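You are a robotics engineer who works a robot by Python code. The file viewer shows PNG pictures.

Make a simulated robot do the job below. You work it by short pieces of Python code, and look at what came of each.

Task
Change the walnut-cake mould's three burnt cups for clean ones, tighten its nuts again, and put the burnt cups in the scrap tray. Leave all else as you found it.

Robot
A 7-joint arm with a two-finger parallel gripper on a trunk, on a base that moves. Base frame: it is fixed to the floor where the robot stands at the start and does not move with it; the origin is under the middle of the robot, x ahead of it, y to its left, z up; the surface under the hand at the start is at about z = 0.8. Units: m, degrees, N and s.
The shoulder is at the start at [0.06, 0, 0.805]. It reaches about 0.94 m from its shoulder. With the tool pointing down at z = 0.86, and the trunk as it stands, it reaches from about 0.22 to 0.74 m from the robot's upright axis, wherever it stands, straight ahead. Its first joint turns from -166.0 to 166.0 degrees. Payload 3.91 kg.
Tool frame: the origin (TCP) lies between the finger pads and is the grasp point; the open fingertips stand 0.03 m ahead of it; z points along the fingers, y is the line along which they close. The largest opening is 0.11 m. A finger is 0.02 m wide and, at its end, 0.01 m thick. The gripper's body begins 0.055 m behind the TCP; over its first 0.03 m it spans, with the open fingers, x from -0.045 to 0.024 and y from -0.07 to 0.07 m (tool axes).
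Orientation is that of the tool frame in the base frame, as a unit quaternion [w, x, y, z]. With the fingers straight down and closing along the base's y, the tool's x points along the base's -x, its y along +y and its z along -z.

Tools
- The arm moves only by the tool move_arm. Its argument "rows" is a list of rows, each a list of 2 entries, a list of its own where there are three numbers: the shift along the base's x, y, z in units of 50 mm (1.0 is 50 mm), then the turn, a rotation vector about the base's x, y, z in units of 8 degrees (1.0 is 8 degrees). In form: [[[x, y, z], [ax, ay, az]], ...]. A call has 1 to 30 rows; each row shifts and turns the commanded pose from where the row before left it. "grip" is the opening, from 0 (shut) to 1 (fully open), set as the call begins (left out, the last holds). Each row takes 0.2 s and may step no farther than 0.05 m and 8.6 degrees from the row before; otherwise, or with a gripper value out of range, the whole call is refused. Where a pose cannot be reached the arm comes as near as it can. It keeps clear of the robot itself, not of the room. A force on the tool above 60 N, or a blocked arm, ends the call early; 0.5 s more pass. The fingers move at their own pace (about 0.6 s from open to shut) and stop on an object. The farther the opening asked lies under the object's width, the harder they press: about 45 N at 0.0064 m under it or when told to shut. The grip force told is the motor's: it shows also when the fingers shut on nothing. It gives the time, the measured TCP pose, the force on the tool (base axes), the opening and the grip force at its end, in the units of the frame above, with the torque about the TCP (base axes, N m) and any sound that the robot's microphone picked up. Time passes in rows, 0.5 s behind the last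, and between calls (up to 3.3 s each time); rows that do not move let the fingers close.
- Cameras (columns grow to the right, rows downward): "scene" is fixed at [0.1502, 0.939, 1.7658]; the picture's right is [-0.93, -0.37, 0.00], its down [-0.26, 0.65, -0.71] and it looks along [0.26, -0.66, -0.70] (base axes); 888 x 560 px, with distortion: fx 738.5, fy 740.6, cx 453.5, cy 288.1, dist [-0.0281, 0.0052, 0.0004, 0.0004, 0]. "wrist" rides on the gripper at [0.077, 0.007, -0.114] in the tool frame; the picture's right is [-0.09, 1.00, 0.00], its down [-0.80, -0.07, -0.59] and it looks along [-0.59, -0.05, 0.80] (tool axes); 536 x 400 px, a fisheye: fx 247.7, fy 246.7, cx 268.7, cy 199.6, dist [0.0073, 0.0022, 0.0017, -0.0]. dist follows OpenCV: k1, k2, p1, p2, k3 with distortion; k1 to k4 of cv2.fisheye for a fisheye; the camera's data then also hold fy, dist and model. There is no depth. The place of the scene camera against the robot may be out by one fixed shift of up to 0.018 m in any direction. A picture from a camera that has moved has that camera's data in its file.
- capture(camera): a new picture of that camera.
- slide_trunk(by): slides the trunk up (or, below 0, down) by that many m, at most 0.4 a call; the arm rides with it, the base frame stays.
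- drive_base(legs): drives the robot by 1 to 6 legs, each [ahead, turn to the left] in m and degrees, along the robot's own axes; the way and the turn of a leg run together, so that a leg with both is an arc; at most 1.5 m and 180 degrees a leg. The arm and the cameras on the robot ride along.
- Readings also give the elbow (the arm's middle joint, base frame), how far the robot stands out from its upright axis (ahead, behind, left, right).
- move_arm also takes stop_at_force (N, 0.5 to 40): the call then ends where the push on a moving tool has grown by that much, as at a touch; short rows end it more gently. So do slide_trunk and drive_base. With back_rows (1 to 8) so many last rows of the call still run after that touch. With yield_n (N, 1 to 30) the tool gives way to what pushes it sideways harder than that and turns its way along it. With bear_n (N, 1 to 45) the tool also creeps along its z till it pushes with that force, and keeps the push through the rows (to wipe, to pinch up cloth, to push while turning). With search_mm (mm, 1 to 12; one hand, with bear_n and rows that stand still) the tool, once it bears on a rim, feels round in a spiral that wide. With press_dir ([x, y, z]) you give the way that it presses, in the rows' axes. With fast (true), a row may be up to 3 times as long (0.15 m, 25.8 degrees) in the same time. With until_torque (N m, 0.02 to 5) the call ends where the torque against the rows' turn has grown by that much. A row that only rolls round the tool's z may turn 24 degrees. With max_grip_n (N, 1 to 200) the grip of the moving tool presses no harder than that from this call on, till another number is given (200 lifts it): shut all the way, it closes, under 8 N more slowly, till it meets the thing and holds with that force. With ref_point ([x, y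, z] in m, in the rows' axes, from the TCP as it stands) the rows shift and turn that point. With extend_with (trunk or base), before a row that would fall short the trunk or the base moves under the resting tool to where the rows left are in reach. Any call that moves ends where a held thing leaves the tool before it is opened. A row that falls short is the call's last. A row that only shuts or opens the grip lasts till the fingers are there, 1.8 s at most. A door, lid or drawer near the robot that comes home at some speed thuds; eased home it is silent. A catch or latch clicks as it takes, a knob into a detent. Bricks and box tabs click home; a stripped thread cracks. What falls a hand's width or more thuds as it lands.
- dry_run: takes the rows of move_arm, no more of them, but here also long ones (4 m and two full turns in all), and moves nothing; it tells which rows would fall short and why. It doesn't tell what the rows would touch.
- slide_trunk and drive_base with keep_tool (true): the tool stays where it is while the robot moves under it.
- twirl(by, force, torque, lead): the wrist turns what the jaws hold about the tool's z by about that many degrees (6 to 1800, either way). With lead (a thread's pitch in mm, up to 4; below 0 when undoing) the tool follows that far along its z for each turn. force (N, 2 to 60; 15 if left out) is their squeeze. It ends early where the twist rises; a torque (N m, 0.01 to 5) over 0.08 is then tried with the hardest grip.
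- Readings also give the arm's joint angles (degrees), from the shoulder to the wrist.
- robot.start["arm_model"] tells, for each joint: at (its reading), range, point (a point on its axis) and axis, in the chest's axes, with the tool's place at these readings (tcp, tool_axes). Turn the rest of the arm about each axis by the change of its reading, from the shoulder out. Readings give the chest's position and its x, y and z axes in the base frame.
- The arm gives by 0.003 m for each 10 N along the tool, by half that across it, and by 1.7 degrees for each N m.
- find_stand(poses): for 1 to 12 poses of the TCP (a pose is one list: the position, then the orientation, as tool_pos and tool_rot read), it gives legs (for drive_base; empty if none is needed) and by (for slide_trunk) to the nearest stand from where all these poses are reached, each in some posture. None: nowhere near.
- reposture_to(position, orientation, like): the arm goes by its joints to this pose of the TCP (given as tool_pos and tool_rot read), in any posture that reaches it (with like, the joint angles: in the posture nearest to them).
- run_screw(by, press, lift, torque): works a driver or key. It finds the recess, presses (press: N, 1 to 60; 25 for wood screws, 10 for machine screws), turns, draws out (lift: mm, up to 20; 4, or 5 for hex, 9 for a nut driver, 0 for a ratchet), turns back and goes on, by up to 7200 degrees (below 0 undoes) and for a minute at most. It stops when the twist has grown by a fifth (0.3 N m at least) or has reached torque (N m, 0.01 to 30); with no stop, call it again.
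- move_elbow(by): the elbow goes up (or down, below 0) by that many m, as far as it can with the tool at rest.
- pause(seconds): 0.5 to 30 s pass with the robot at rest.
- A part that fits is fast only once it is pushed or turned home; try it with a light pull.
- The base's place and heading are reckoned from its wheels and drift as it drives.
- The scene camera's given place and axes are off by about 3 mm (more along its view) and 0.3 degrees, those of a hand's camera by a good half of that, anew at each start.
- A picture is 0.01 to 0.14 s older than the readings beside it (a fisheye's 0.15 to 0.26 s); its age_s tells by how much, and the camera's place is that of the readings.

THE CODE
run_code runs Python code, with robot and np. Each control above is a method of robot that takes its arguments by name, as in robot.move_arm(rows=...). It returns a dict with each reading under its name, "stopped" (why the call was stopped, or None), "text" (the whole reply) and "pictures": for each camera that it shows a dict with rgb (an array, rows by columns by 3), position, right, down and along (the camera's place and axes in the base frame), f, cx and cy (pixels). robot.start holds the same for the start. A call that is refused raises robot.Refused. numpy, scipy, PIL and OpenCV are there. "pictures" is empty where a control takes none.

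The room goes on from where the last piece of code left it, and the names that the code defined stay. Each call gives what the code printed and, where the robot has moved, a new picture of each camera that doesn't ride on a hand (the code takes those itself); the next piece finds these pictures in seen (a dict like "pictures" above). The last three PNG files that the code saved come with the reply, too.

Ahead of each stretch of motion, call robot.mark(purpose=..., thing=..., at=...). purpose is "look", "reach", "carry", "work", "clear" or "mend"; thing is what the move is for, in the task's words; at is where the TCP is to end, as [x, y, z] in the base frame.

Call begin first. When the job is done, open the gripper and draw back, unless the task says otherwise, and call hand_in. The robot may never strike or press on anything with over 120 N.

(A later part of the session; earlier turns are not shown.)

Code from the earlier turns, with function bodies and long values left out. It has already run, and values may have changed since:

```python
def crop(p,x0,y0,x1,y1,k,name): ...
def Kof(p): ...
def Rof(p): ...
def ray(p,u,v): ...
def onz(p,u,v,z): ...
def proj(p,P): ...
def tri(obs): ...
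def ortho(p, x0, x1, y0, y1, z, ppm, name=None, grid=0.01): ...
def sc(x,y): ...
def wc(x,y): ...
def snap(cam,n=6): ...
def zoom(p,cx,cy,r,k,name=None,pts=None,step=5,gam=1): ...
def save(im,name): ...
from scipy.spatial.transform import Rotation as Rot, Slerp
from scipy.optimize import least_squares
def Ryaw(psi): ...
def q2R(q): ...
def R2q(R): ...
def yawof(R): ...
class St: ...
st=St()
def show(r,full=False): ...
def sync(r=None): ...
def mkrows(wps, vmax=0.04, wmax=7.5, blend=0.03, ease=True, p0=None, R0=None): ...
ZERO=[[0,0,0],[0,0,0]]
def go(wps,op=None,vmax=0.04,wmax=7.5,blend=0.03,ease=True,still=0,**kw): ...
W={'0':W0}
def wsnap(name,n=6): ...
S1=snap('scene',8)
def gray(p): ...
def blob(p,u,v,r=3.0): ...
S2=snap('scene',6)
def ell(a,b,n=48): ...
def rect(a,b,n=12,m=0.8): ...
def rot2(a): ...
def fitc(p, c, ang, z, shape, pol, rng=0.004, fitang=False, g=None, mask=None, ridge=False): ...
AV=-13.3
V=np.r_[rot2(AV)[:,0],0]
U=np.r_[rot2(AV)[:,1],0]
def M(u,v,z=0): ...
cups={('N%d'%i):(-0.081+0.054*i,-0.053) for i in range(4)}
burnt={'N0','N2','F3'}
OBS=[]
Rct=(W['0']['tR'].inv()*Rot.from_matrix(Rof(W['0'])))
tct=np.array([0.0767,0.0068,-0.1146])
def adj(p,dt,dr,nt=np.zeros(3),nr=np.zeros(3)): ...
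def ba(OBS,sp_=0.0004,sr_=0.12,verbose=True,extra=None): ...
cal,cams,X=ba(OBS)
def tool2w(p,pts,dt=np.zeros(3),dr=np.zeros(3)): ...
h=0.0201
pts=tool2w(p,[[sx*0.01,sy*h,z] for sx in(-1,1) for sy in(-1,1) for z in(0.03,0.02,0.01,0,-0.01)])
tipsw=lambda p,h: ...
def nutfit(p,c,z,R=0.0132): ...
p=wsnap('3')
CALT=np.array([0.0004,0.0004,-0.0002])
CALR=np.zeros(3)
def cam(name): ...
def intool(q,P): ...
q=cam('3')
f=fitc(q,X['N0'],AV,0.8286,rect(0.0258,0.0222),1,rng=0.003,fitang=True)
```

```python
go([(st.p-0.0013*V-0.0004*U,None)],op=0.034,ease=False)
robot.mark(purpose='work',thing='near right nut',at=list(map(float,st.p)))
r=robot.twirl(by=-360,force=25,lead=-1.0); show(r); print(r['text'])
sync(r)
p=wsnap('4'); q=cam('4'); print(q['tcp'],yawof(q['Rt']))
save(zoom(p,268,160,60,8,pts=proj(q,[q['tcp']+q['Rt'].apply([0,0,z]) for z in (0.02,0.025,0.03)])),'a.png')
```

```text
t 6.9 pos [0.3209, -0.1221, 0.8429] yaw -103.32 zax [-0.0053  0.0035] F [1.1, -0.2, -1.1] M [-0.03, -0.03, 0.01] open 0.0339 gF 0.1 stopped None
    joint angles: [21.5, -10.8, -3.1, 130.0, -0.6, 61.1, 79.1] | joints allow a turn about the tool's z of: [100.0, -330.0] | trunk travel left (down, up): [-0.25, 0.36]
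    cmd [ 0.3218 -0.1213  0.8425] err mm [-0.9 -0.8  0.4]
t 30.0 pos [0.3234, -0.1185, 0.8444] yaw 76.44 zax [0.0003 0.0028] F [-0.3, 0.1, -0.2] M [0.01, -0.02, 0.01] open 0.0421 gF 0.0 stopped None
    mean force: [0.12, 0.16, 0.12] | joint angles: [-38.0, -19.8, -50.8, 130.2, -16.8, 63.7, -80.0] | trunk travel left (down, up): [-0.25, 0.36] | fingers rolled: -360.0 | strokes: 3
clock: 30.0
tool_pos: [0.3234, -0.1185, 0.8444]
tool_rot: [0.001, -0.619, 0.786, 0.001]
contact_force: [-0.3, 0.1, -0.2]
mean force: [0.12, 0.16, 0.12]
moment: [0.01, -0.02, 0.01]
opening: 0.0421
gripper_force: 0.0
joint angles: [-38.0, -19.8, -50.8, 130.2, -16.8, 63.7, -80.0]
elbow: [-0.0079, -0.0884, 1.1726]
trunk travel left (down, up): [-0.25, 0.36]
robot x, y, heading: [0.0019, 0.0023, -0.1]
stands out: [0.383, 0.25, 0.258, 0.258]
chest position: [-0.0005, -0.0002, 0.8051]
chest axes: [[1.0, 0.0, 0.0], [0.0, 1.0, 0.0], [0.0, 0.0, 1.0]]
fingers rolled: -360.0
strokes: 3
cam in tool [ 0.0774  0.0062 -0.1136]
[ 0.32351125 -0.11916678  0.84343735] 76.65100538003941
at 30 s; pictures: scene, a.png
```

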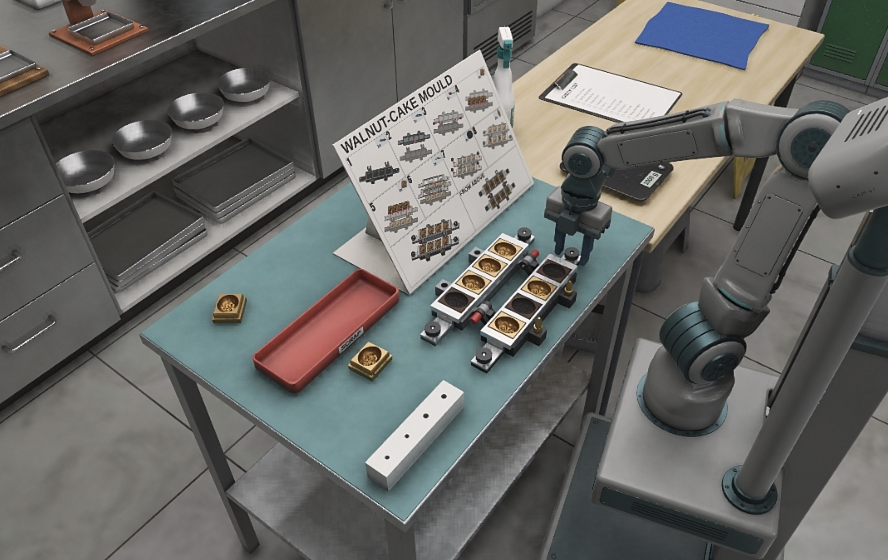

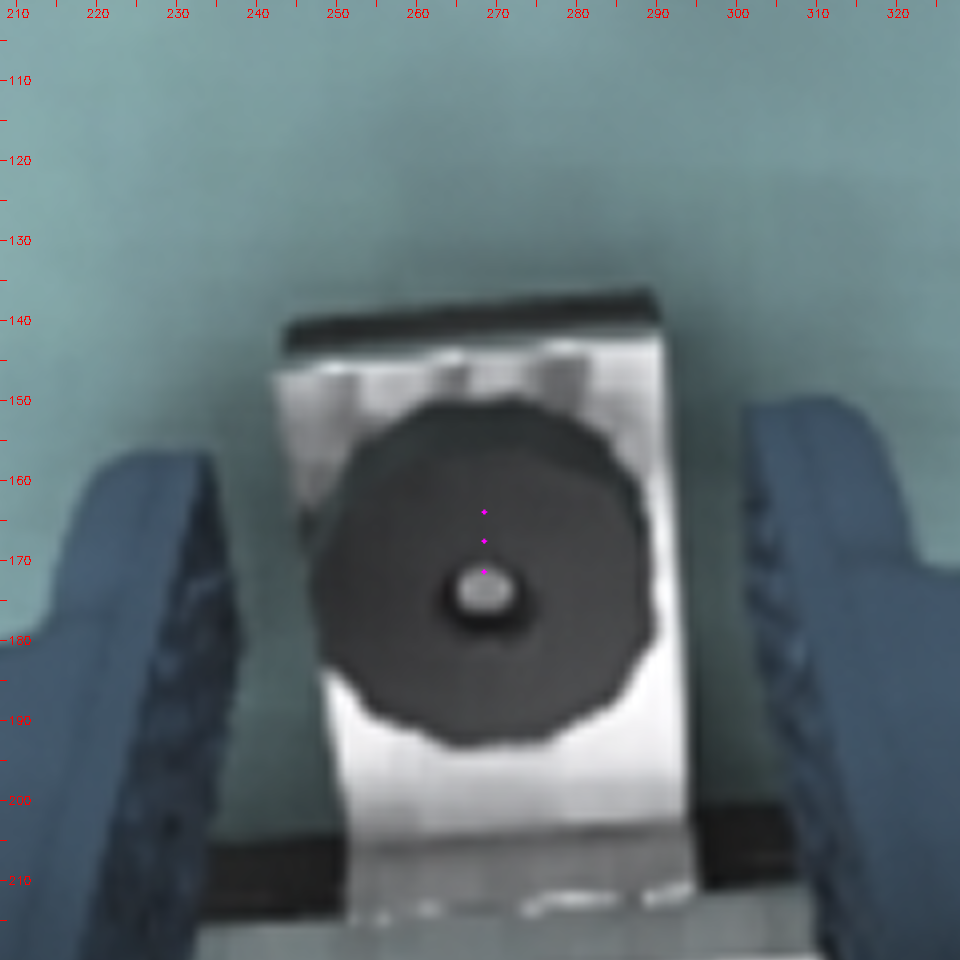

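```python
S4=snap('scene',6)
def Scam(S): return cams['S']|{'rgb':S['rgb']}
def mouldcheck(S,keys=None):
    q=Scam(S)
    for k in keys or cups:
        f=fitc(q,X[k],AV,0.8286,rect(0.0258,0.0222) if k in burnt else ell(0.0218,0.0182),1,rng=0.004)
        print(k,np.round((f['c']-X[k])[:2]*1e3,1),f['n'],end='; ')
    print()
mouldcheck(S1); mouldcheck(S4)
crop(q,0,0,536,400,2,'a.png')
S4q=Scam(S4)
pts=[q['tcp']+q['Rt'].apply([sx*0.01,sy*y,0.03]) for sx in(-1,1) for sy in(-1,1) for y in(.021,.031)]
save(np.hstack([zoom(S4q,572,250,35,9,pts=proj(S4q,pts),gam=.6),zoom(Scam(S1),572,250,35,9,gam=.6)]),'b.png')
```

```text
N0 [-0.  -0.1] 43; N1 [-0.1 -0.1] 34; N2 [0. 0.] 46; N3 [ 0.1 -0.2] 44; F0 [-0.1  0.3] 34; F1 [ 0.1 -0.2] 33; F2 [-0.1  0.2] 34; F3 [0.  0.3] 46; 
N0 [-0.2 -0.1] 43; N1 [-0.2 -0.2] 35; N2 [-0.1  0.1] 45; N3 [ 0.1 -0.3] 44; F0 [-0.1  0.3] 35; F1 [ 0.1 -0.2] 28; F2 [-0.1  0.2] 33; F3 [0.  0.3] 46;
at 30 s; pictures: a.png, b.png
```

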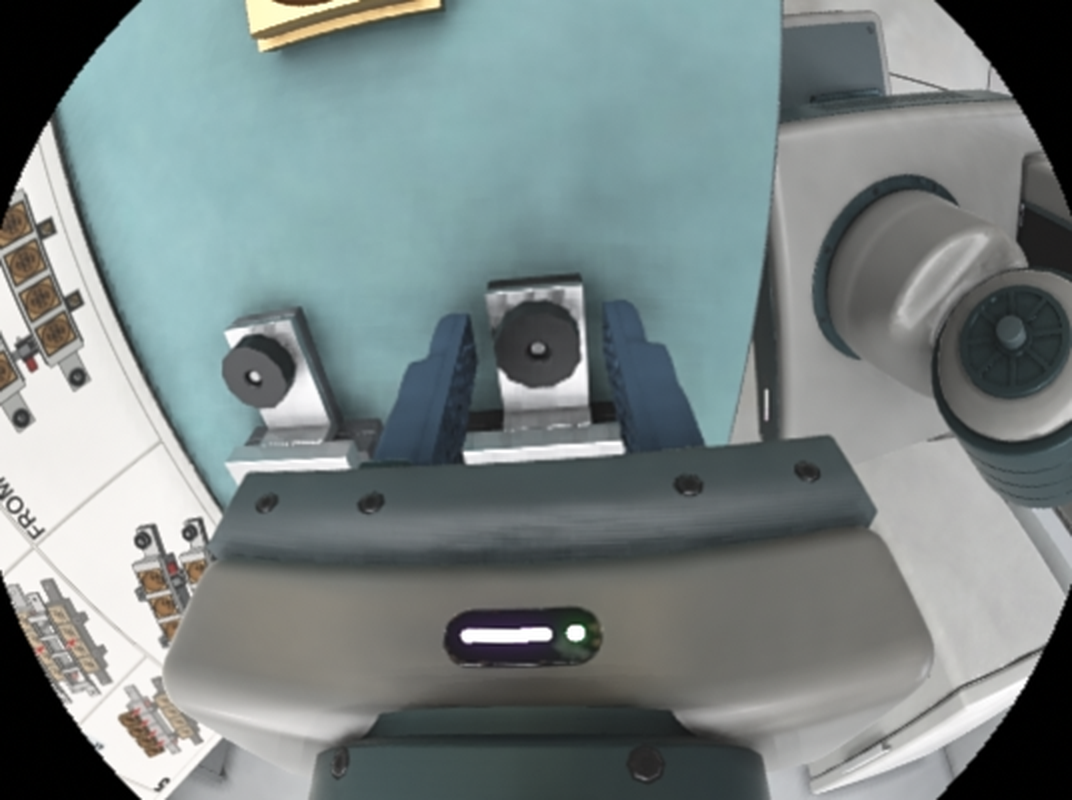

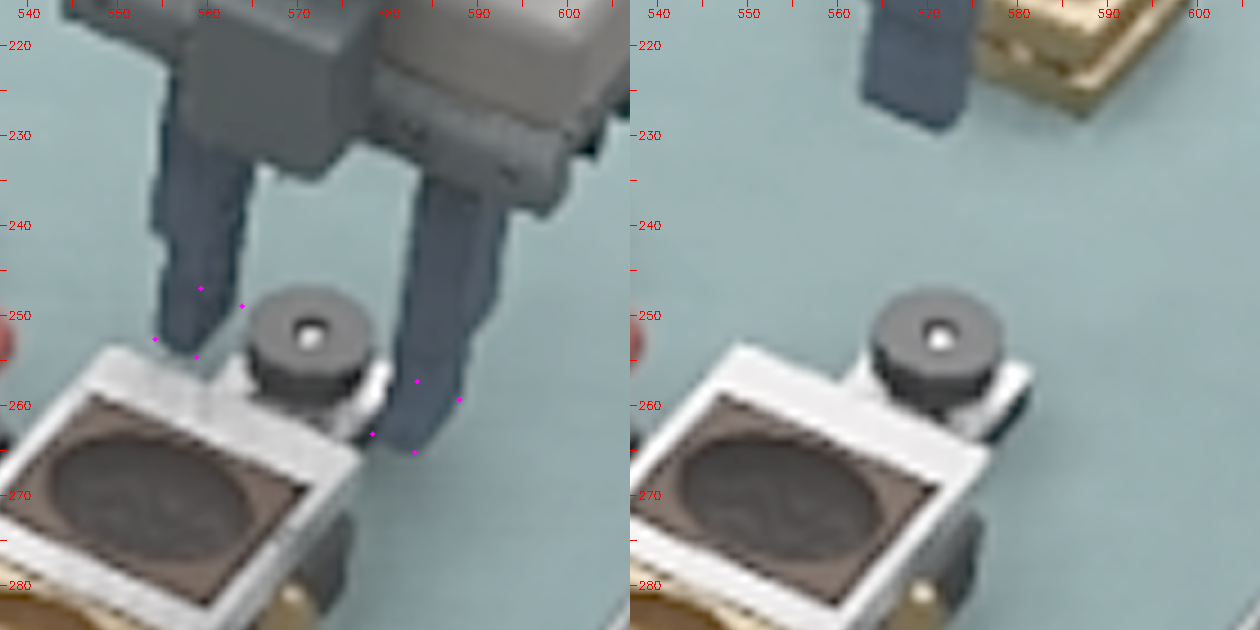

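```python
a=np.hstack([zoom(W['0'],186,172,18,12,gam=.6),zoom(W['0'],354,161,18,12,gam=.6)])
b=np.hstack([zoom(W['4'],233,169,18,12,gam=.8),zoom(W['4'],304,163,18,12,gam=.8)])
c=np.hstack([zoom(W['1'],232,169,18,12,gam=.6),zoom(W['1'],305,163,18,12,gam=.6)])
save(np.vstack([a,b,c]),'a.png')
save(np.hstack([zoom(W['4'],135,190,45,7),zoom(W['4'],270,190,55,7)[:630]]),'b.png')
save(np.hstack([zoom(W['3'],417,145,45,7),zoom(W['3'],262,145,60,7)[105:735]]),'c.png')
```

```text
at 30 s; pictures: a.png, b.png, c.png
```

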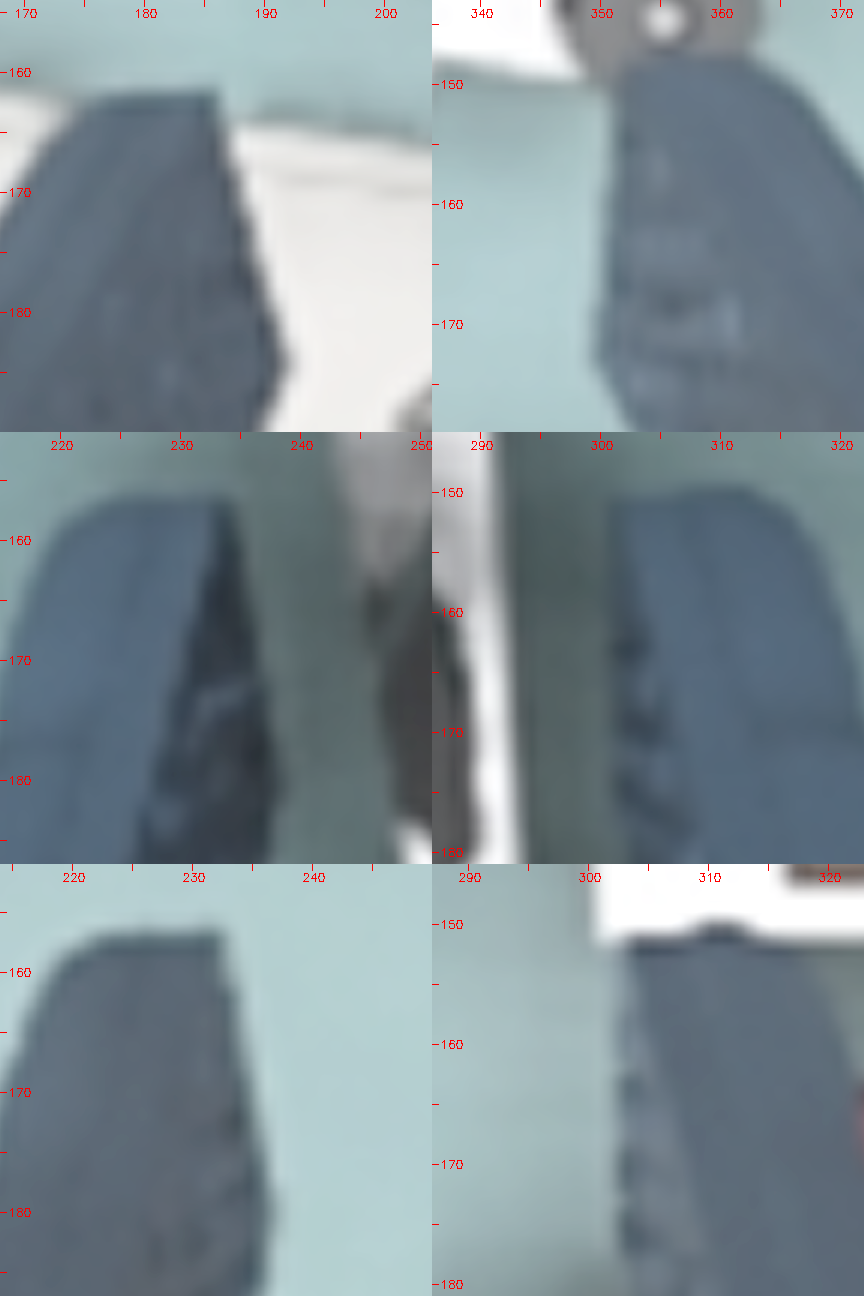

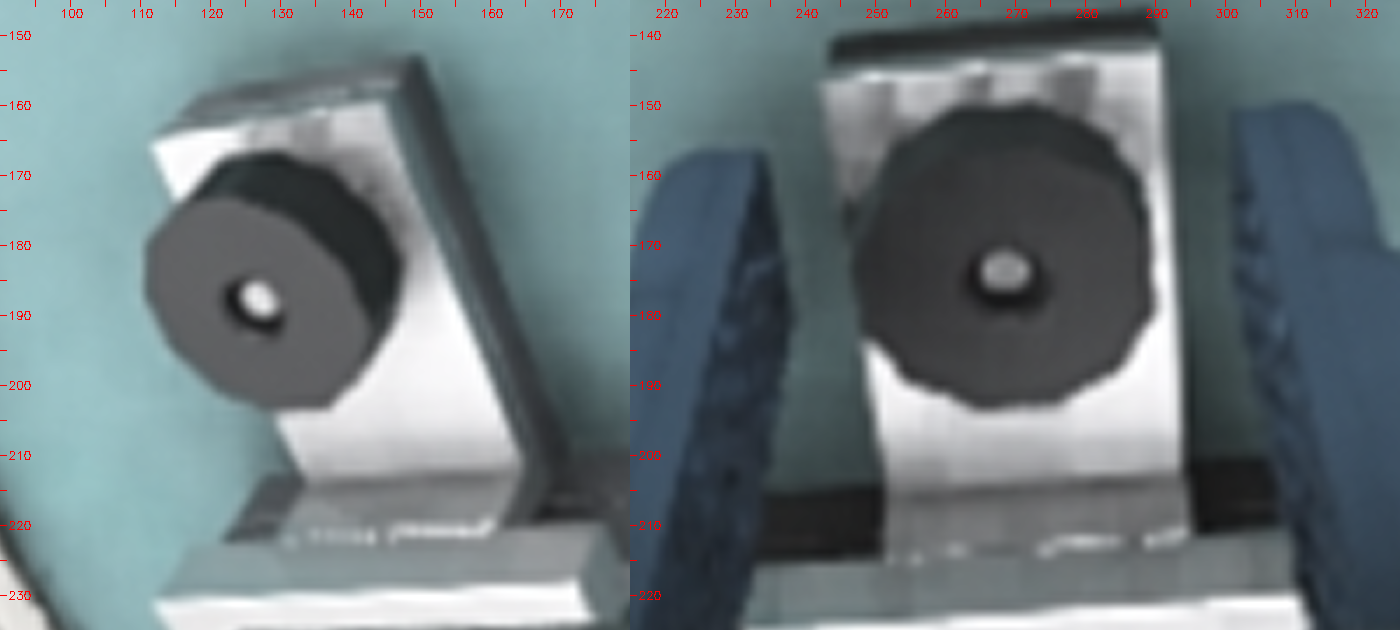

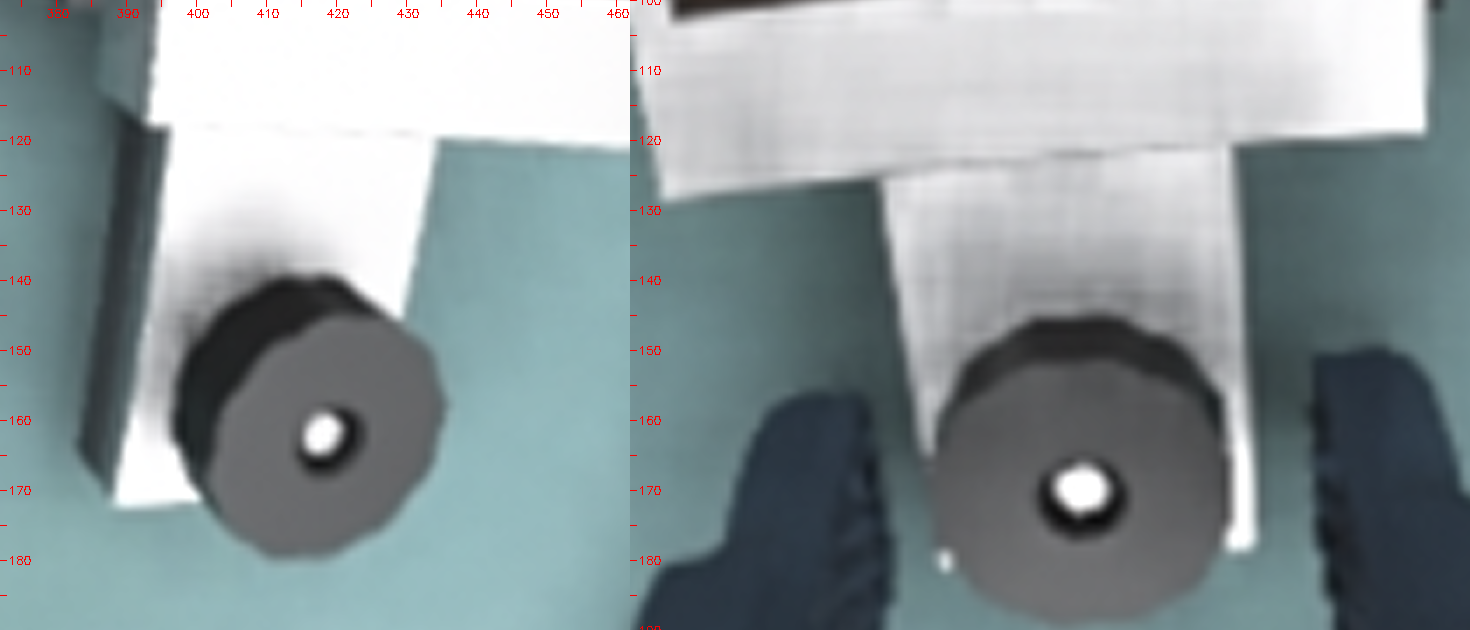

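```python
FING=[(0.1099,1,-1,186.0,161.4),(0.1099,-1,-1,192.2,184.3),(0.1099,1,1,351.3,148.4),(0.1099,-1,1,349.3,172.6),
(0.0421,1,-1,233.8,156.2),(0.0421,-1,-1,238.4,180.5),(0.0421,1,1,301.2,150.4),(0.0439,1,-1,232.5,156.4),(0.0439,-1,-1,237.0,180.3),(0.0402,1,-1,235,156.2),(0.0402,1,1,299.8,150.7)]
def toolcam(dt,dr):
    Rm=(Rot.from_rotvec(dr)*Rct).as_matrix(); q=dict(W['0']); q['position']=tct+dt; q['right'],q['down'],q['along']=Rm.T; return q
def fres(dt,dr,w,e,zt):
    q=toolcam(dt,dr); return (proj(q,[[sx*w,sy*(o/2+e),zt] for o,sx,sy,u,v in FING])-np.array([f[3:] for f in FING])).ravel()/0.3
r=least_squares(lambda x:np.r_[fres(x[:3],x[3:6],x[6],x[7],0.03),x[3:6]/np.radians(.2)],[0,0,0,0,0,0,.01,0],x_scale=1e-3)
print(np.round(r.x*1e3,2),np.round(np.sqrt(np.diag(np.linalg.inv(r.jac.T@r.jac)))*1e3,2),np.round(r.fun*.3,2))
FW,FE=r.x[6:8]
for n,k,u,v in [('3','NR',266.5,169.8),('3','FR',418,162),('4','NR',268.5,173.7),('4','FR',126.8,187.7)]:
    OBS.append((n,k,np.array(blob(W[n],u,v,5)),0.3)); print(OBS[-1])
q=cam('3')
for k in ('N0','F0'):
    f=fitc(q,X[k],AV,0.8286,rect(0.0258,0.0222) if k in burnt else ell(0.0218,0.0182),1,rng=0.004); OBS.append(('3',k,proj(q,f['c'])[0],0.2)); print(f['c'],f['n'],f['d'])
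# tab corners: tA = near side, tB = far side of the near right tab
for n,k,u,v in [('1','tA',247.3,105.8),('1','tB',250.7,135.3),('2','tA',247.8,157.6),('2','tB',286.5,155),('3','tB',291,178.3),('4','tA',290.8,142.6),('4','tB',242.3,147),
  ('3','tC',388.3,172.2),('4','tC',144.7,159.7),('2','tC',370.6,152.4),('1','tC',258.8,191.2)]:
    OBS.append((n,k,np.array([u,v]),0.5))
def ba2(OBS,sp_=0.0008,sr_=(0.15,0.15,0.5),zt=0.03,sz=0.001):
    views=sorted({o[0] for o in OBS if o[0]!='S'}); names=sorted({o[1] for o in OBS})
    X0={k:tri([(W[n],*uv) for n,kk,uv,s in OBS if kk==k])[0] for k in names}
    x0=np.r_[np.zeros(12+6*len(views)),np.concatenate([X0[k] for k in names]),FW,FE,zt]
    o=12+6*len(views)
    def unpack(x):
        cams={'S':adj(W['S'],x[6:9],x[9:12])}
        for i,n in enumerate(views): cams[n]=adj(W[n],x[0:3],x[3:6],x[12+6*i:15+6*i],x[15+6*i:18+6*i])
        return cams,{k:x[o+3*i:o+3*i+3] for i,k in enumerate(names)}
    byv={n:[o for o in OBS if o[0]==n] for n in views+['S']}
    def f(x):
        cams,X=unpack(x); r=[]
        for n,os_ in byv.items():
            r.append(((proj(cams[n],[X[o[1]] for o in os_])-np.array([o[2] for o in os_]))/np.array([o[3] for o in os_])[:,None]).ravel())
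        r+= [x[0:3]/0.0017,x[3:6]/np.radians(.2),x[6:9]/0.01,x[9:12]/np.radians(.3),fres(x[:3],x[3:6],*x[-3:]),[(x[-1]-zt)/sz]]
        for i in range(len(views)): r+=[x[12+6*i:15+6*i]/sp_,x[15+6*i:18+6*i]/np.radians(sr_)]
        zs=np.array([X[k][2] for k in cups]); r.append((zs-zs.mean())/0.0003)
        r.append([(X['NR'][2]-X['NL'][2])/0.0003,(X['FR'][2]-X['FL'][2])/0.0003])
        return np.concatenate(r)
    r=least_squares(f,x0,x_scale=1e-3,loss='soft_l1',f_scale=2); x=r.x; cams,X=unpack(x)
    sd=np.sqrt(np.diag(np.linalg.inv(r.jac.T@r.jac)))
    print('cost',r.cost,len(r.fun)-len(x),'fing',np.round(x[-3:]*1e3,2)); print('wrist',np.round(x[:3]*1e3,2),np.round(sd[:3]*1e3,2),np.round(np.degrees(x[3:6]),2)); print('scene',np.round(x[6:9]*1e3,2),np.round(np.degrees(x[9:12]),2))
    for i,n in enumerate(views): print(n,np.round(x[12+6*i:15+6*i]*1e3,2),np.round(np.degrees(x[15+6*i:18+6*i]),2),'tcp',np.round(cams[n]['tcp'],4),'NR in tool',np.round(intool(cams[n],X['NR'])*1e3,1))
    for i,k in enumerate(names): print(k,np.round(X[k],4),np.round(sd[o+3*i:o+3*i+3]*1e3,1))
    return x,cams,X
cal,cams,X=ba2(OBS)
```

```text
[ 2.36  0.47 -1.24 -0.37  0.24 -0.03  9.47  1.05] [0.6  0.54 0.66 2.86 3.46 1.9  0.08 0.15] [-0.18  0.01  0.31  0.06  0.1  -0.22 -0.03 -0.05 -0.01 -0.02 -0.22 -0.17
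  0.    0.36 -0.04 -0.09 -0.08  0.13  0.21 -0.16 -0.05  0.15 -0.03  0.02
 -0.  ]
('3', 'NR', array([266.50306279, 169.76727318]), 0.3)
('3', 'FR', array([417.91493782, 161.90057033]), 0.3)
('4', 'NR', array([268.50430079, 173.5448258 ]), 0.3)
('4', 'FR', array([127.03435248, 187.63100865]), 0.3)
[ 0.33912268 -0.0512548   0.8286    ] 48 [0.4439838  0.50435786]
[ 0.4422835  -0.07518069  0.8286    ] 48 [0.43523222 0.44270577]
cost 19.374741044726136 101 fing [ 9.43  0.92 30.08]
wrist [ 2.29  0.13 -0.5 ] [0.45 0.37 0.95] [-0.12 -0.08 -0.05]
scene [ -2.36  -5.48 -13.02] [-0.09 -0.04 -0.08]
0 [0.33 0.16 0.34] [ 0.   -0.07 -0.1 ] tcp [0.4115 0.0226 1.0571] NR in tool [  88.4 -141.9  235.2]
1 [1.43 1.38 0.67] [ 0.1  -0.07 -0.01] tcp [ 0.3259 -0.1157  0.9356] NR in tool [  2.   -4.3 113.8]
2 [-1.36 -0.01 -0.22] [-0.    0.06  1.03] tcp [ 0.3251 -0.1228  0.8781] NR in tool [ 3.  -2.  56.3]
3 [-0.07 -0.55 -0.03] [ 0.01  0.   -0.11] tcp [ 0.3239 -0.1221  0.842 ] NR in tool [ 2.7 -1.  20.1]
4 [-0.28 -0.7  -0.7 ] [-0.    0.04 -0.17] tcp [ 0.3232 -0.1199  0.8427] NR in tool [-0.6 -0.1 20.9]
F0 [ 0.4414 -0.0739  0.8308] [0.7 0.6 1.2]
F1 [ 0.4536 -0.0211  0.8309] [0.7 0.6 1.2]
F2 [0.466  0.0318 0.8308] [0.8 0.7 1.2]
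F3 [0.4784 0.0844 0.8308] [1.  0.8 1.2]
FL [0.4946 0.1538 0.8216] [1.2 1.1 1.3]
FR [ 0.4252 -0.1433  0.8216] [0.7 0.7 1.3]
N0 [ 0.3397 -0.0501  0.8308] [0.5 0.4 1.2]
N1 [0.352  0.0027 0.8309] [0.6 0.5 1.2]
N2 [0.3643 0.0553 0.8308] [0.7 0.6 1.2]
N3 [0.3767 0.1083 0.8309] [0.8 0.8 1.2]
NL [0.3929 0.1776 0.8219] [1.  1.  1.2]
NR [ 0.3235 -0.1193  0.8219] [0.5 0.5 1.2]
pL [0.3266 0.0918 0.85  ] [0.8 0.8 1.3]
pR [ 0.3021 -0.0135  0.8503] [0.5 0.5 1.2]
tA [ 0.3045 -0.1301  0.8096] [0.5 0.6 1.4]
tB [ 0.3354 -0.1374  0.8099] [0.5 0.6 1.3]
tC [ 0.4062 -0.154   0.8097] [0.7 0.7 1.4]
at 30 s; pictures: none, as the robot has not moved
```

```python
CALT=np.array([0.0023,0.0003,-0.0007]); CALR=np.radians([-0.06,-0.04,-0.03])
def axispts(q,zs=(0.02,0.025,0.03)): return proj(q,[q['tcp']+q['Rt'].apply([0,0,z]) for z in zs])
def look(name,fn='a.png',r=60,k=8):
    wsnap(name); q=cam(name); print('tcp',np.round(q['tcp'],4),'yaw %.2f'%yawof(q['Rt']))
    if fn: save(zoom(q,268,160,r,k,pts=axispts(q),gam=.8),fn)
    return q
r=robot.twirl(by=-1800,force=20,lead=-1.0); show(r); sync(r)
q=look('5')
```

```text
t 102.3 pos [0.3218, -0.1183, 0.8476] yaw -152.59 zax [-0.0126 -0.0072] F [-0.1, -0.4, -0.1] M [-0.01, -0.03, -0.03] open 0.0421 gF 0.0 stopped None
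    mean force: [-0.08, -0.22, 0.1] | joint angles: [-76.0, -53.6, -59.6, 129.8, -44.0, 87.0, -172.9] | trunk travel left (down, up): [-0.252, 0.358] | fingers rolled: -1030.0 | strokes: 7
cam in tool [ 0.0774  0.0082 -0.1144]
tcp [ 0.323  -0.1194  0.8475] yaw -152.58
at 102 s; pictures: scene, a.png
```

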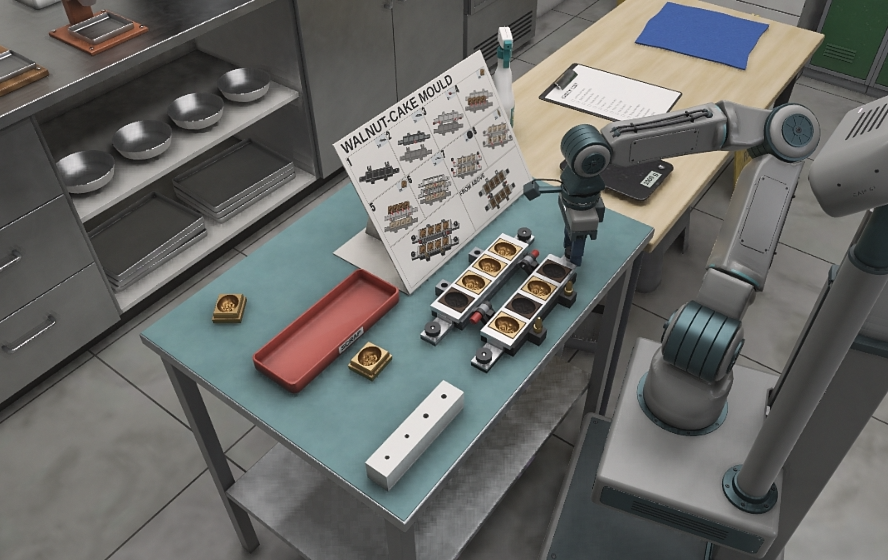

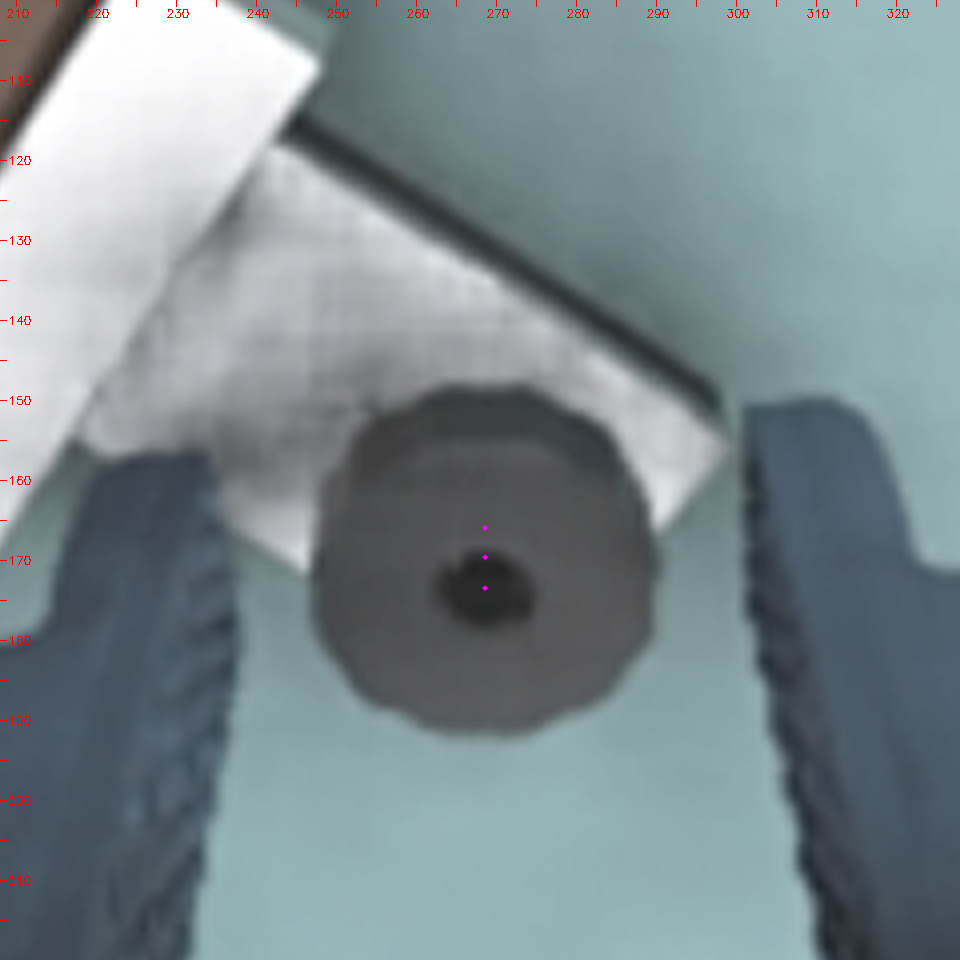

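```python
print(r['text'])
def shiftcam(q,feats):
    # shift the camera in x,y (and yaw) so that known points fit
    def mk(x):
        q2=dict(q); Rz=Rot.from_rotvec([0,0,x[3]]); q2['tcp']=q['tcp']+x[:3]; q2['position']=q2['tcp']+Rz.apply(q['position']-q['tcp']); q2['Rt']=Rz*q['Rt']
        for k in('right','down','along'): q2[k]=Rz.apply(q[k])
        return q2
    f=lambda x:np.r_[((proj(mk(x),[f[0] for f in feats])-np.array([f[1] for f in feats]))/0.3).ravel(),x[:3]/0.0008,x[3]/np.radians(.3)]
    r=least_squares(f,np.zeros(4),x_scale=1e-3); print('shift',np.round(r.x[:3]*1e3,2),round(np.degrees(r.x[3]),2),np.round(r.fun[:-4]*.3,2)); return mk(r.x)
def z_on_axis(q,uv,xy):
    r=least_squares(lambda z:proj(q,[xy[0],xy[1],z[0]])[0]-uv,[0.825]); return r.x[0],np.round(r.fun,2)
q5=shiftcam(q,[(X['tB'],(298.6,155.6))])
f=fitc(q5,onz(q5,268.7,174,0.828),0,0.828,ell(0.004,0.004,24),1,rng=0.0012); print(z_on_axis(q5,proj(q5,f['c'])[0],X['NR']))
for n,uv in [('3',(266.6,171)),('4',(268.6,175))]:
    qq=cams[n]; f=fitc(qq,onz(qq,*uv,0.823),0,0.823,ell(0.004,0.004,24),1,rng=0.0012,g=np.minimum(gray(qq),np.median(gray(qq)[178:186,255:262]))); print(n,z_on_axis(qq,proj(qq,f['c'])[0],X['NR']),f['d'])
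crop(q,0,0,536,400,2,'a.png')
```

```text
clock: 102.3
tool_pos: [0.3218, -0.1183, 0.8476]
tool_rot: [0.002, 0.972, 0.237, -0.007]
contact_force: [-0.1, -0.4, -0.1]
mean force: [-0.08, -0.22, 0.1]
moment: [-0.01, -0.03, -0.03]
opening: 0.0421
gripper_force: 0.0
joint angles: [-76.0, -53.6, -59.6, 129.8, -44.0, 87.0, -172.9]
elbow: [0.0208, -0.295, 1.0457]
trunk travel left (down, up): [-0.252, 0.358]
robot x, y, heading: [0.0019, 0.0023, -0.1]
stands out: [0.422, 0.25, 0.258, 0.379]
chest position: [-0.0008, -0.0001, 0.8058]
chest axes: [[1.0, 0.0, 0.0], [0.0, 1.0, 0.0], [0.0, 0.0, 1.0]]
fingers rolled: -1030.0
strokes: 7
shift [ 0.93 -0.26 -0.31] 0.03 [ 0.06 -0.08]
(np.float64(0.8274260439319995), array([-0.98, -0.  ]))
3 (np.float64(0.8232587921585994), array([0., 0.])) [0.00792165 0.37745742]
4 (np.float64(0.8227959798266004), array([-0.15,  0.  ])) [-0.50094602 -0.07362279]
at 102 s; pictures: a.png
```

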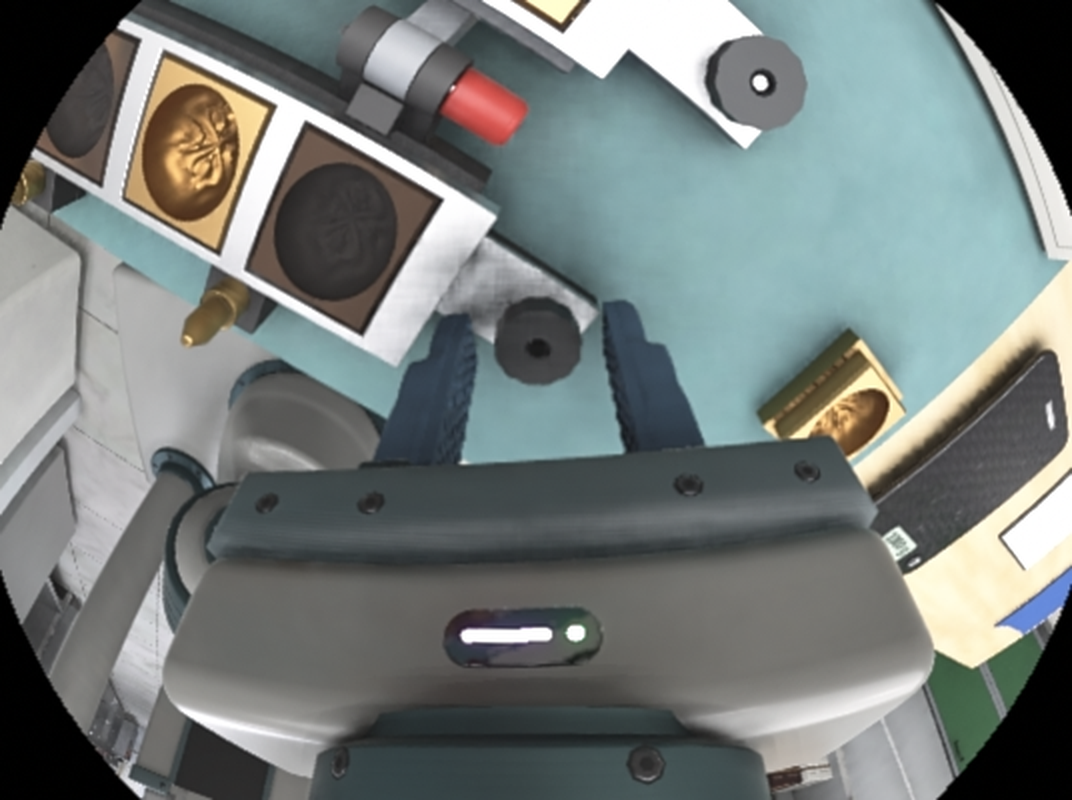

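```python
def roll(deg,op=None,dz=0,step=23,still=0,**kw):
    # deg>0: counter-clockwise from above, about the tool's own axis
    n=int(np.ceil(abs(deg)/step+ (1 if abs(deg)>60 else 0))); w=np.ones(n)
    if n>3: w[0]=w[-1]=.5
    w/=w.sum(); ax=-st.R.as_matrix()[:,2]
    rows=[[list(map(float,ax*dz*k/0.05)),list(map(float,ax*deg*k/8))] for k in w]+[ZERO]*still
    if op is not None: kw['grip']=float(min(1,op/0.11))
    r=robot.move_arm(rows=rows,**kw); show(r)
    if r['stopped']: sync(r)
    else: st.R=Rot.from_rotvec(ax*np.radians(deg))*st.R; st.p=st.p+ax*dz
    return r
r=roll(-310.7,still=2)
q=look('6')
```

```text
t 105.8 pos [0.3219, -0.1181, 0.848] yaw -103.49 zax [-0.0138 -0.0083] F [-0.3, 0.0, 0.3] M [-0.02, -0.03, 0.01] open 0.0421 gF 0.0 stopped None
    mean force: [0.49, 0.28, -0.23] | joint angles: [-8.7, -12.6, -28.1, 129.7, -7.4, 62.4, 88.2] | joints allow a turn about the tool's z of: [90.0, -330.0] | trunk travel left (down, up): [-0.252, 0.358]
cam in tool [ 0.0758  0.0088 -0.1141]
tcp [ 0.3239 -0.1195  0.8474] yaw -103.37
at 106 s; pictures: scene, a.png
```

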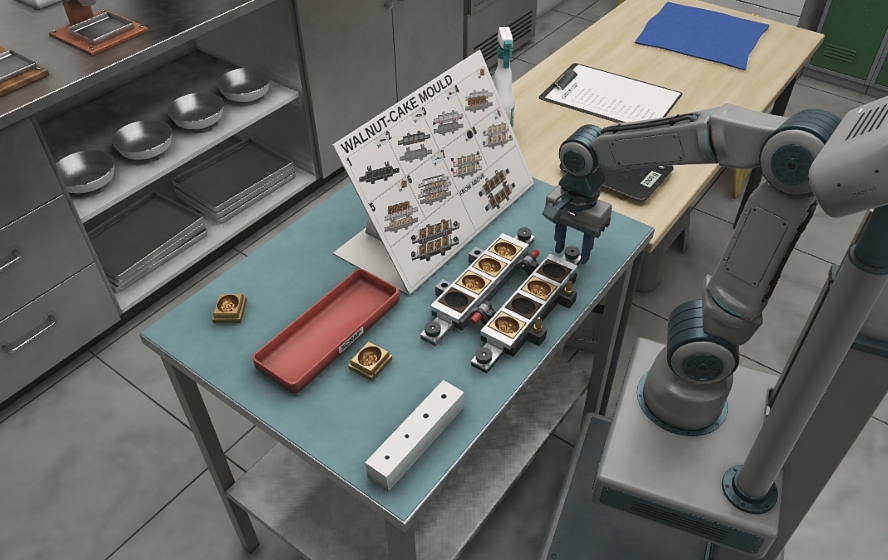

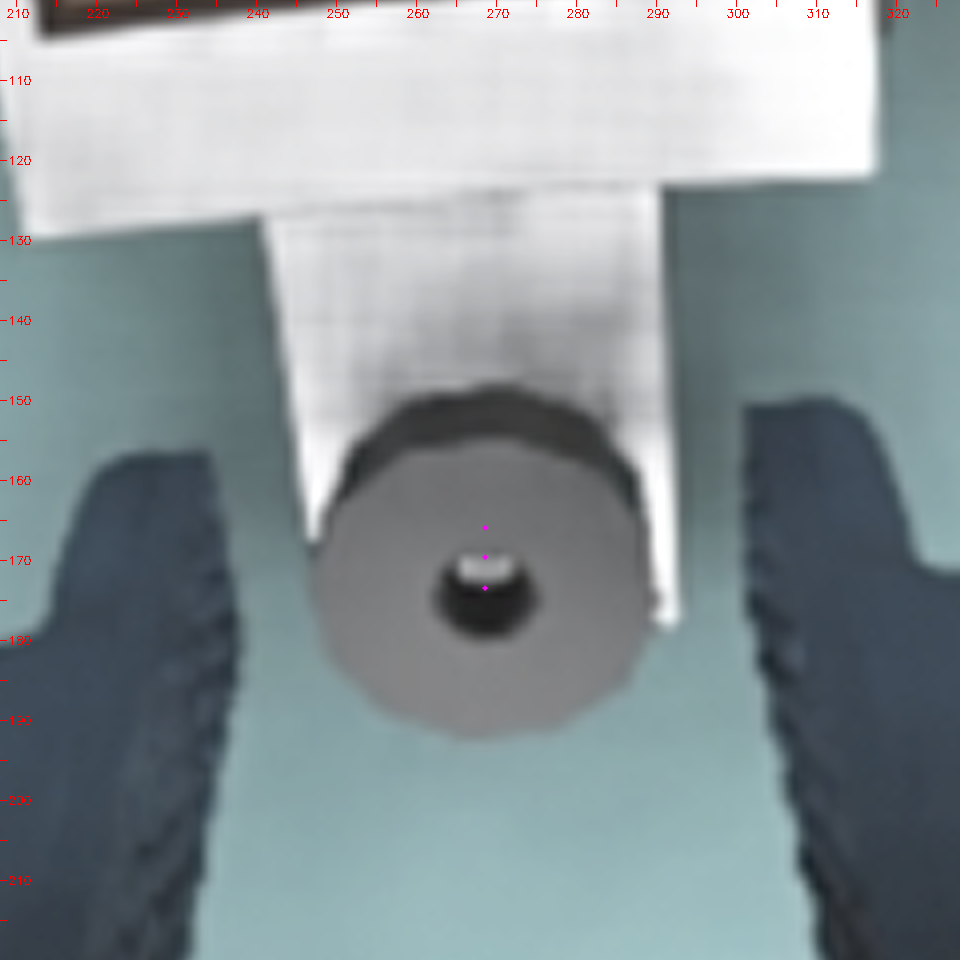

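```python
r=robot.twirl(by=-1800,force=20,lead=-1.25); show(r); sync(r)
q=look('7')
```

```text
t 116.9 pos [0.323, -0.119, 0.8534] yaw -153.51 zax [-0.0127 -0.0071] F [0.0, 0.8, -0.4] M [0.03, 0.03, -0.02] open 0.0269 gF 16.9 stopped it has come off its thread and is still held
    joint angles: [-79.3, -57.9, -57.9, 129.2, -45.8, 91.5, -168.3] | trunk travel left (down, up): [-0.252, 0.358] | fingers rolled: -310.0 | strokes: 2 | stopped: it has come off its thread and is still held
cam in tool [ 0.076   0.0059 -0.1142]
tcp [ 0.322  -0.1189  0.8531] yaw -153.42
at 117 s; pictures: scene, a.png
```

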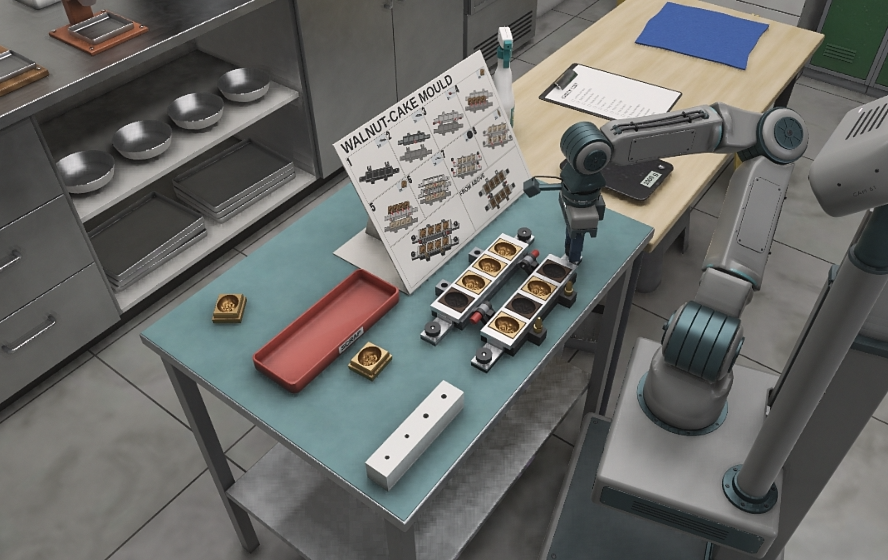

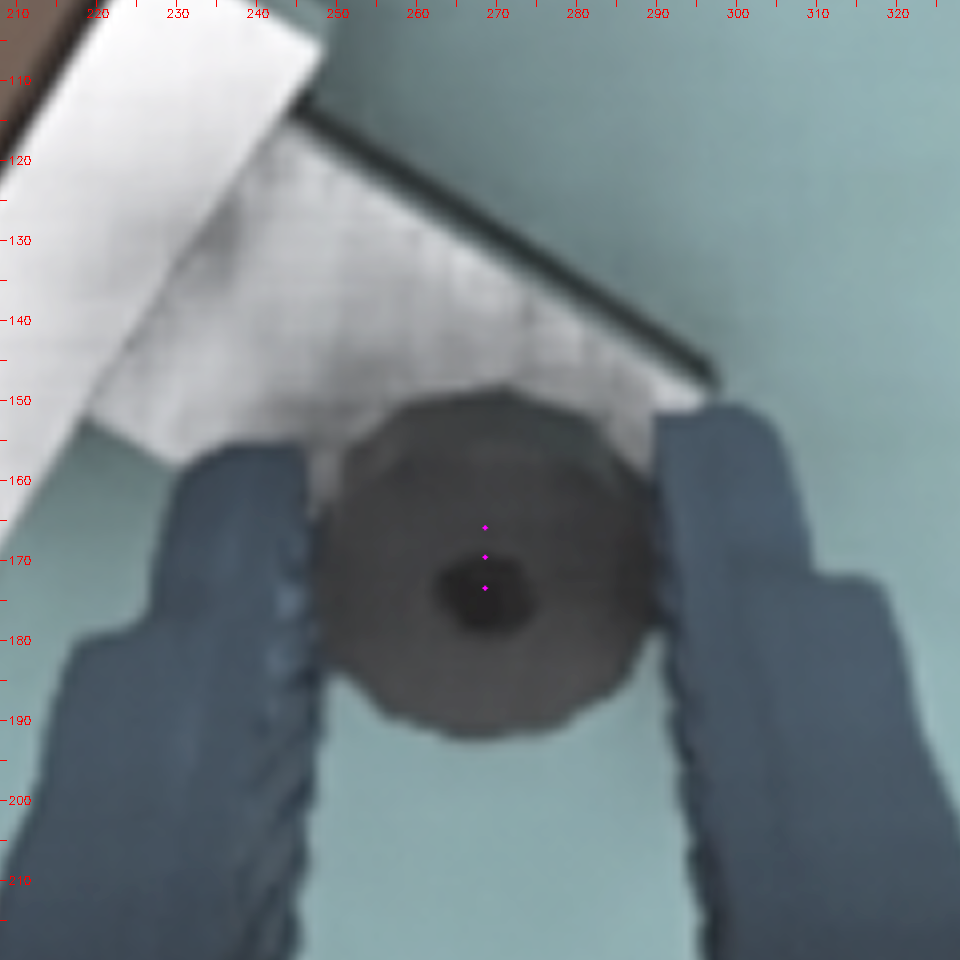

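```python
C=np.array([0.40905,0.0172,0]); AV=-13.15; V=np.r_[rot2(AV)[:,0],0]; U=np.r_[rot2(AV)[:,1],0]
PS=AV-90   # jaws across the mould, camera to the left
def uv_(P): d=np.array(P)-C*1; return round(float(d[:2]@U[:2]),4),round(float(d[:2]@V[:2]),4)
print({k:uv_(v) for k,v in X.items()})
print(q['Rt'].as_matrix()[:,2])
st.p=(np.array(r['tool_pos'])+q['tcp'])/2
park={'NR':M(-0.205,-0.0522)}
robot.mark(purpose='carry',thing='near right nut',at=[*map(float,park['NR'][:2]),0.833])
up=np.array([0,0,1.])
rows1,p1,R1=mkrows([(st.p+0.014*up,Ryaw(yawof(st.R)))],vmax=0.01,ease=False)
rows2,p2,R2=mkrows([(p1+0.006*up,Ryaw(195)),(park['NR']+0.866*up,Ryaw(90)),(park['NR']+0.842*up,Ryaw(PS+180))],wmax=17,vmax=0.02,p0=p1,R0=R1)
print(len(rows1),len(rows2))
try:
    r=robot.move_arm(rows=rows1+rows2); show(r); st.p,st.R=p2,R2
except robot.Refused as e: print('refused',e)
```

```text
{'F0': (-0.0813, 0.0523), 'F1': (-0.0271, 0.0521), 'F2': (0.0271, 0.0521), 'F3': (0.0812, 0.0522), 'FL': (0.1525, 0.0523), 'FR': (-0.1526, 0.0523), 'N0': (-0.0813, -0.0522), 'N1': (-0.0271, -0.0523), 'N2': (0.027, -0.0522), 'N3': (0.0814, -0.0523), 'NL': (0.1525, -0.0522), 'NR': (-0.1524, -0.0523), 'pL': (0.0539, -0.0973), 'pR': (-0.0543, -0.0972), 'tA': (-0.1672, -0.0683), 'tB': (-0.1673, -0.0366), 'tC': (-0.1673, 0.0361)}
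[-0.01275963 -0.00887143 -0.99987924]
2 10
refused row 5 steps farther than a row can; nothing moved
at 117 s; pictures: scene
```

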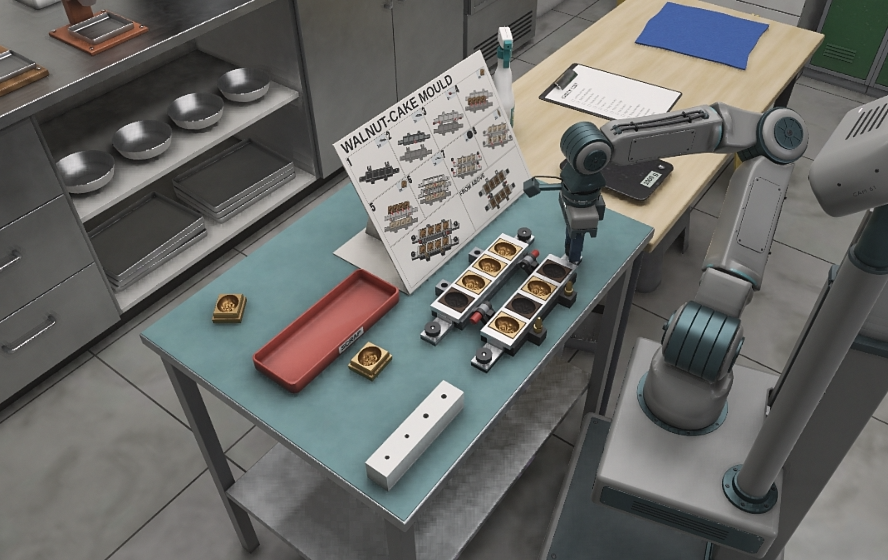

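```python
r=go([(st.p+0.015*up,Ryaw(yawof(st.R))),(st.p+0.018*up,Ryaw(197)),(park['NR']+0.866*up,Ryaw(100)),(park['NR']+0.840*up,Ryaw(PS+180))],wmax=8.3,vmax=0.01,blend=0.004,still=1)
q=look('8')
r=go([(park['NR']+0.829*up,None)],vmax=0.002,ease=False,stop_at_force=3)
q=look('9','b.png')
```

```text
t 121.2 pos [0.31, -0.1693, 0.8405] yaw 76.93 zax [-0.0041  0.0019] F [-0.2, -0.7, 0.2] M [-0.04, 0.02, 0.02] open 0.0264 gF 42.9 stopped None
    joint angles: [-48.7, -28.0, -64.2, 128.5, -27.2, 67.3, -78.1] | joints allow a turn about the tool's z of: [280.0, -140.0] | trunk travel left (down, up): [-0.252, 0.358]
    cmd [ 0.3116 -0.1705  0.84  ] err mm [-1.6  1.2  0.5]
cam in tool [ 0.0772  0.0046 -0.1151]
tcp [ 0.312  -0.1703  0.8409] yaw 76.97
t 123.0 pos [0.3123, -0.1693, 0.8314] yaw 77.02 zax [-0.0041  0.0019] F [-0.6, -0.5, 1.0] M [0.0, -0.03, -0.02] open 0.0264 gF 42.9 stopped stopped in row 6: the force on the tool changed by as much as was asked; the commanded pose now lies on the row's line, as far along as the tool got
    joint angles: [-49.4, -27.5, -65.5, 129.5, -27.5, 65.6, -78.2] | joints allow a turn about the tool's z of: [280.0, -140.0] | trunk travel left (down, up): [-0.252, 0.358] | stopped in row 6: the force on the tool changed by as much as was asked; the commanded pose now lies on the row's line, as far along as the tool got
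    cmd [ 0.3123 -0.1693  0.8314] err mm [0. 0. 0.]
cam in tool [ 0.0773  0.0064 -0.1137]
tcp [ 0.3126 -0.1698  0.8307] yaw 77.06
at 123 s; pictures: scene, a.png, b.png
```

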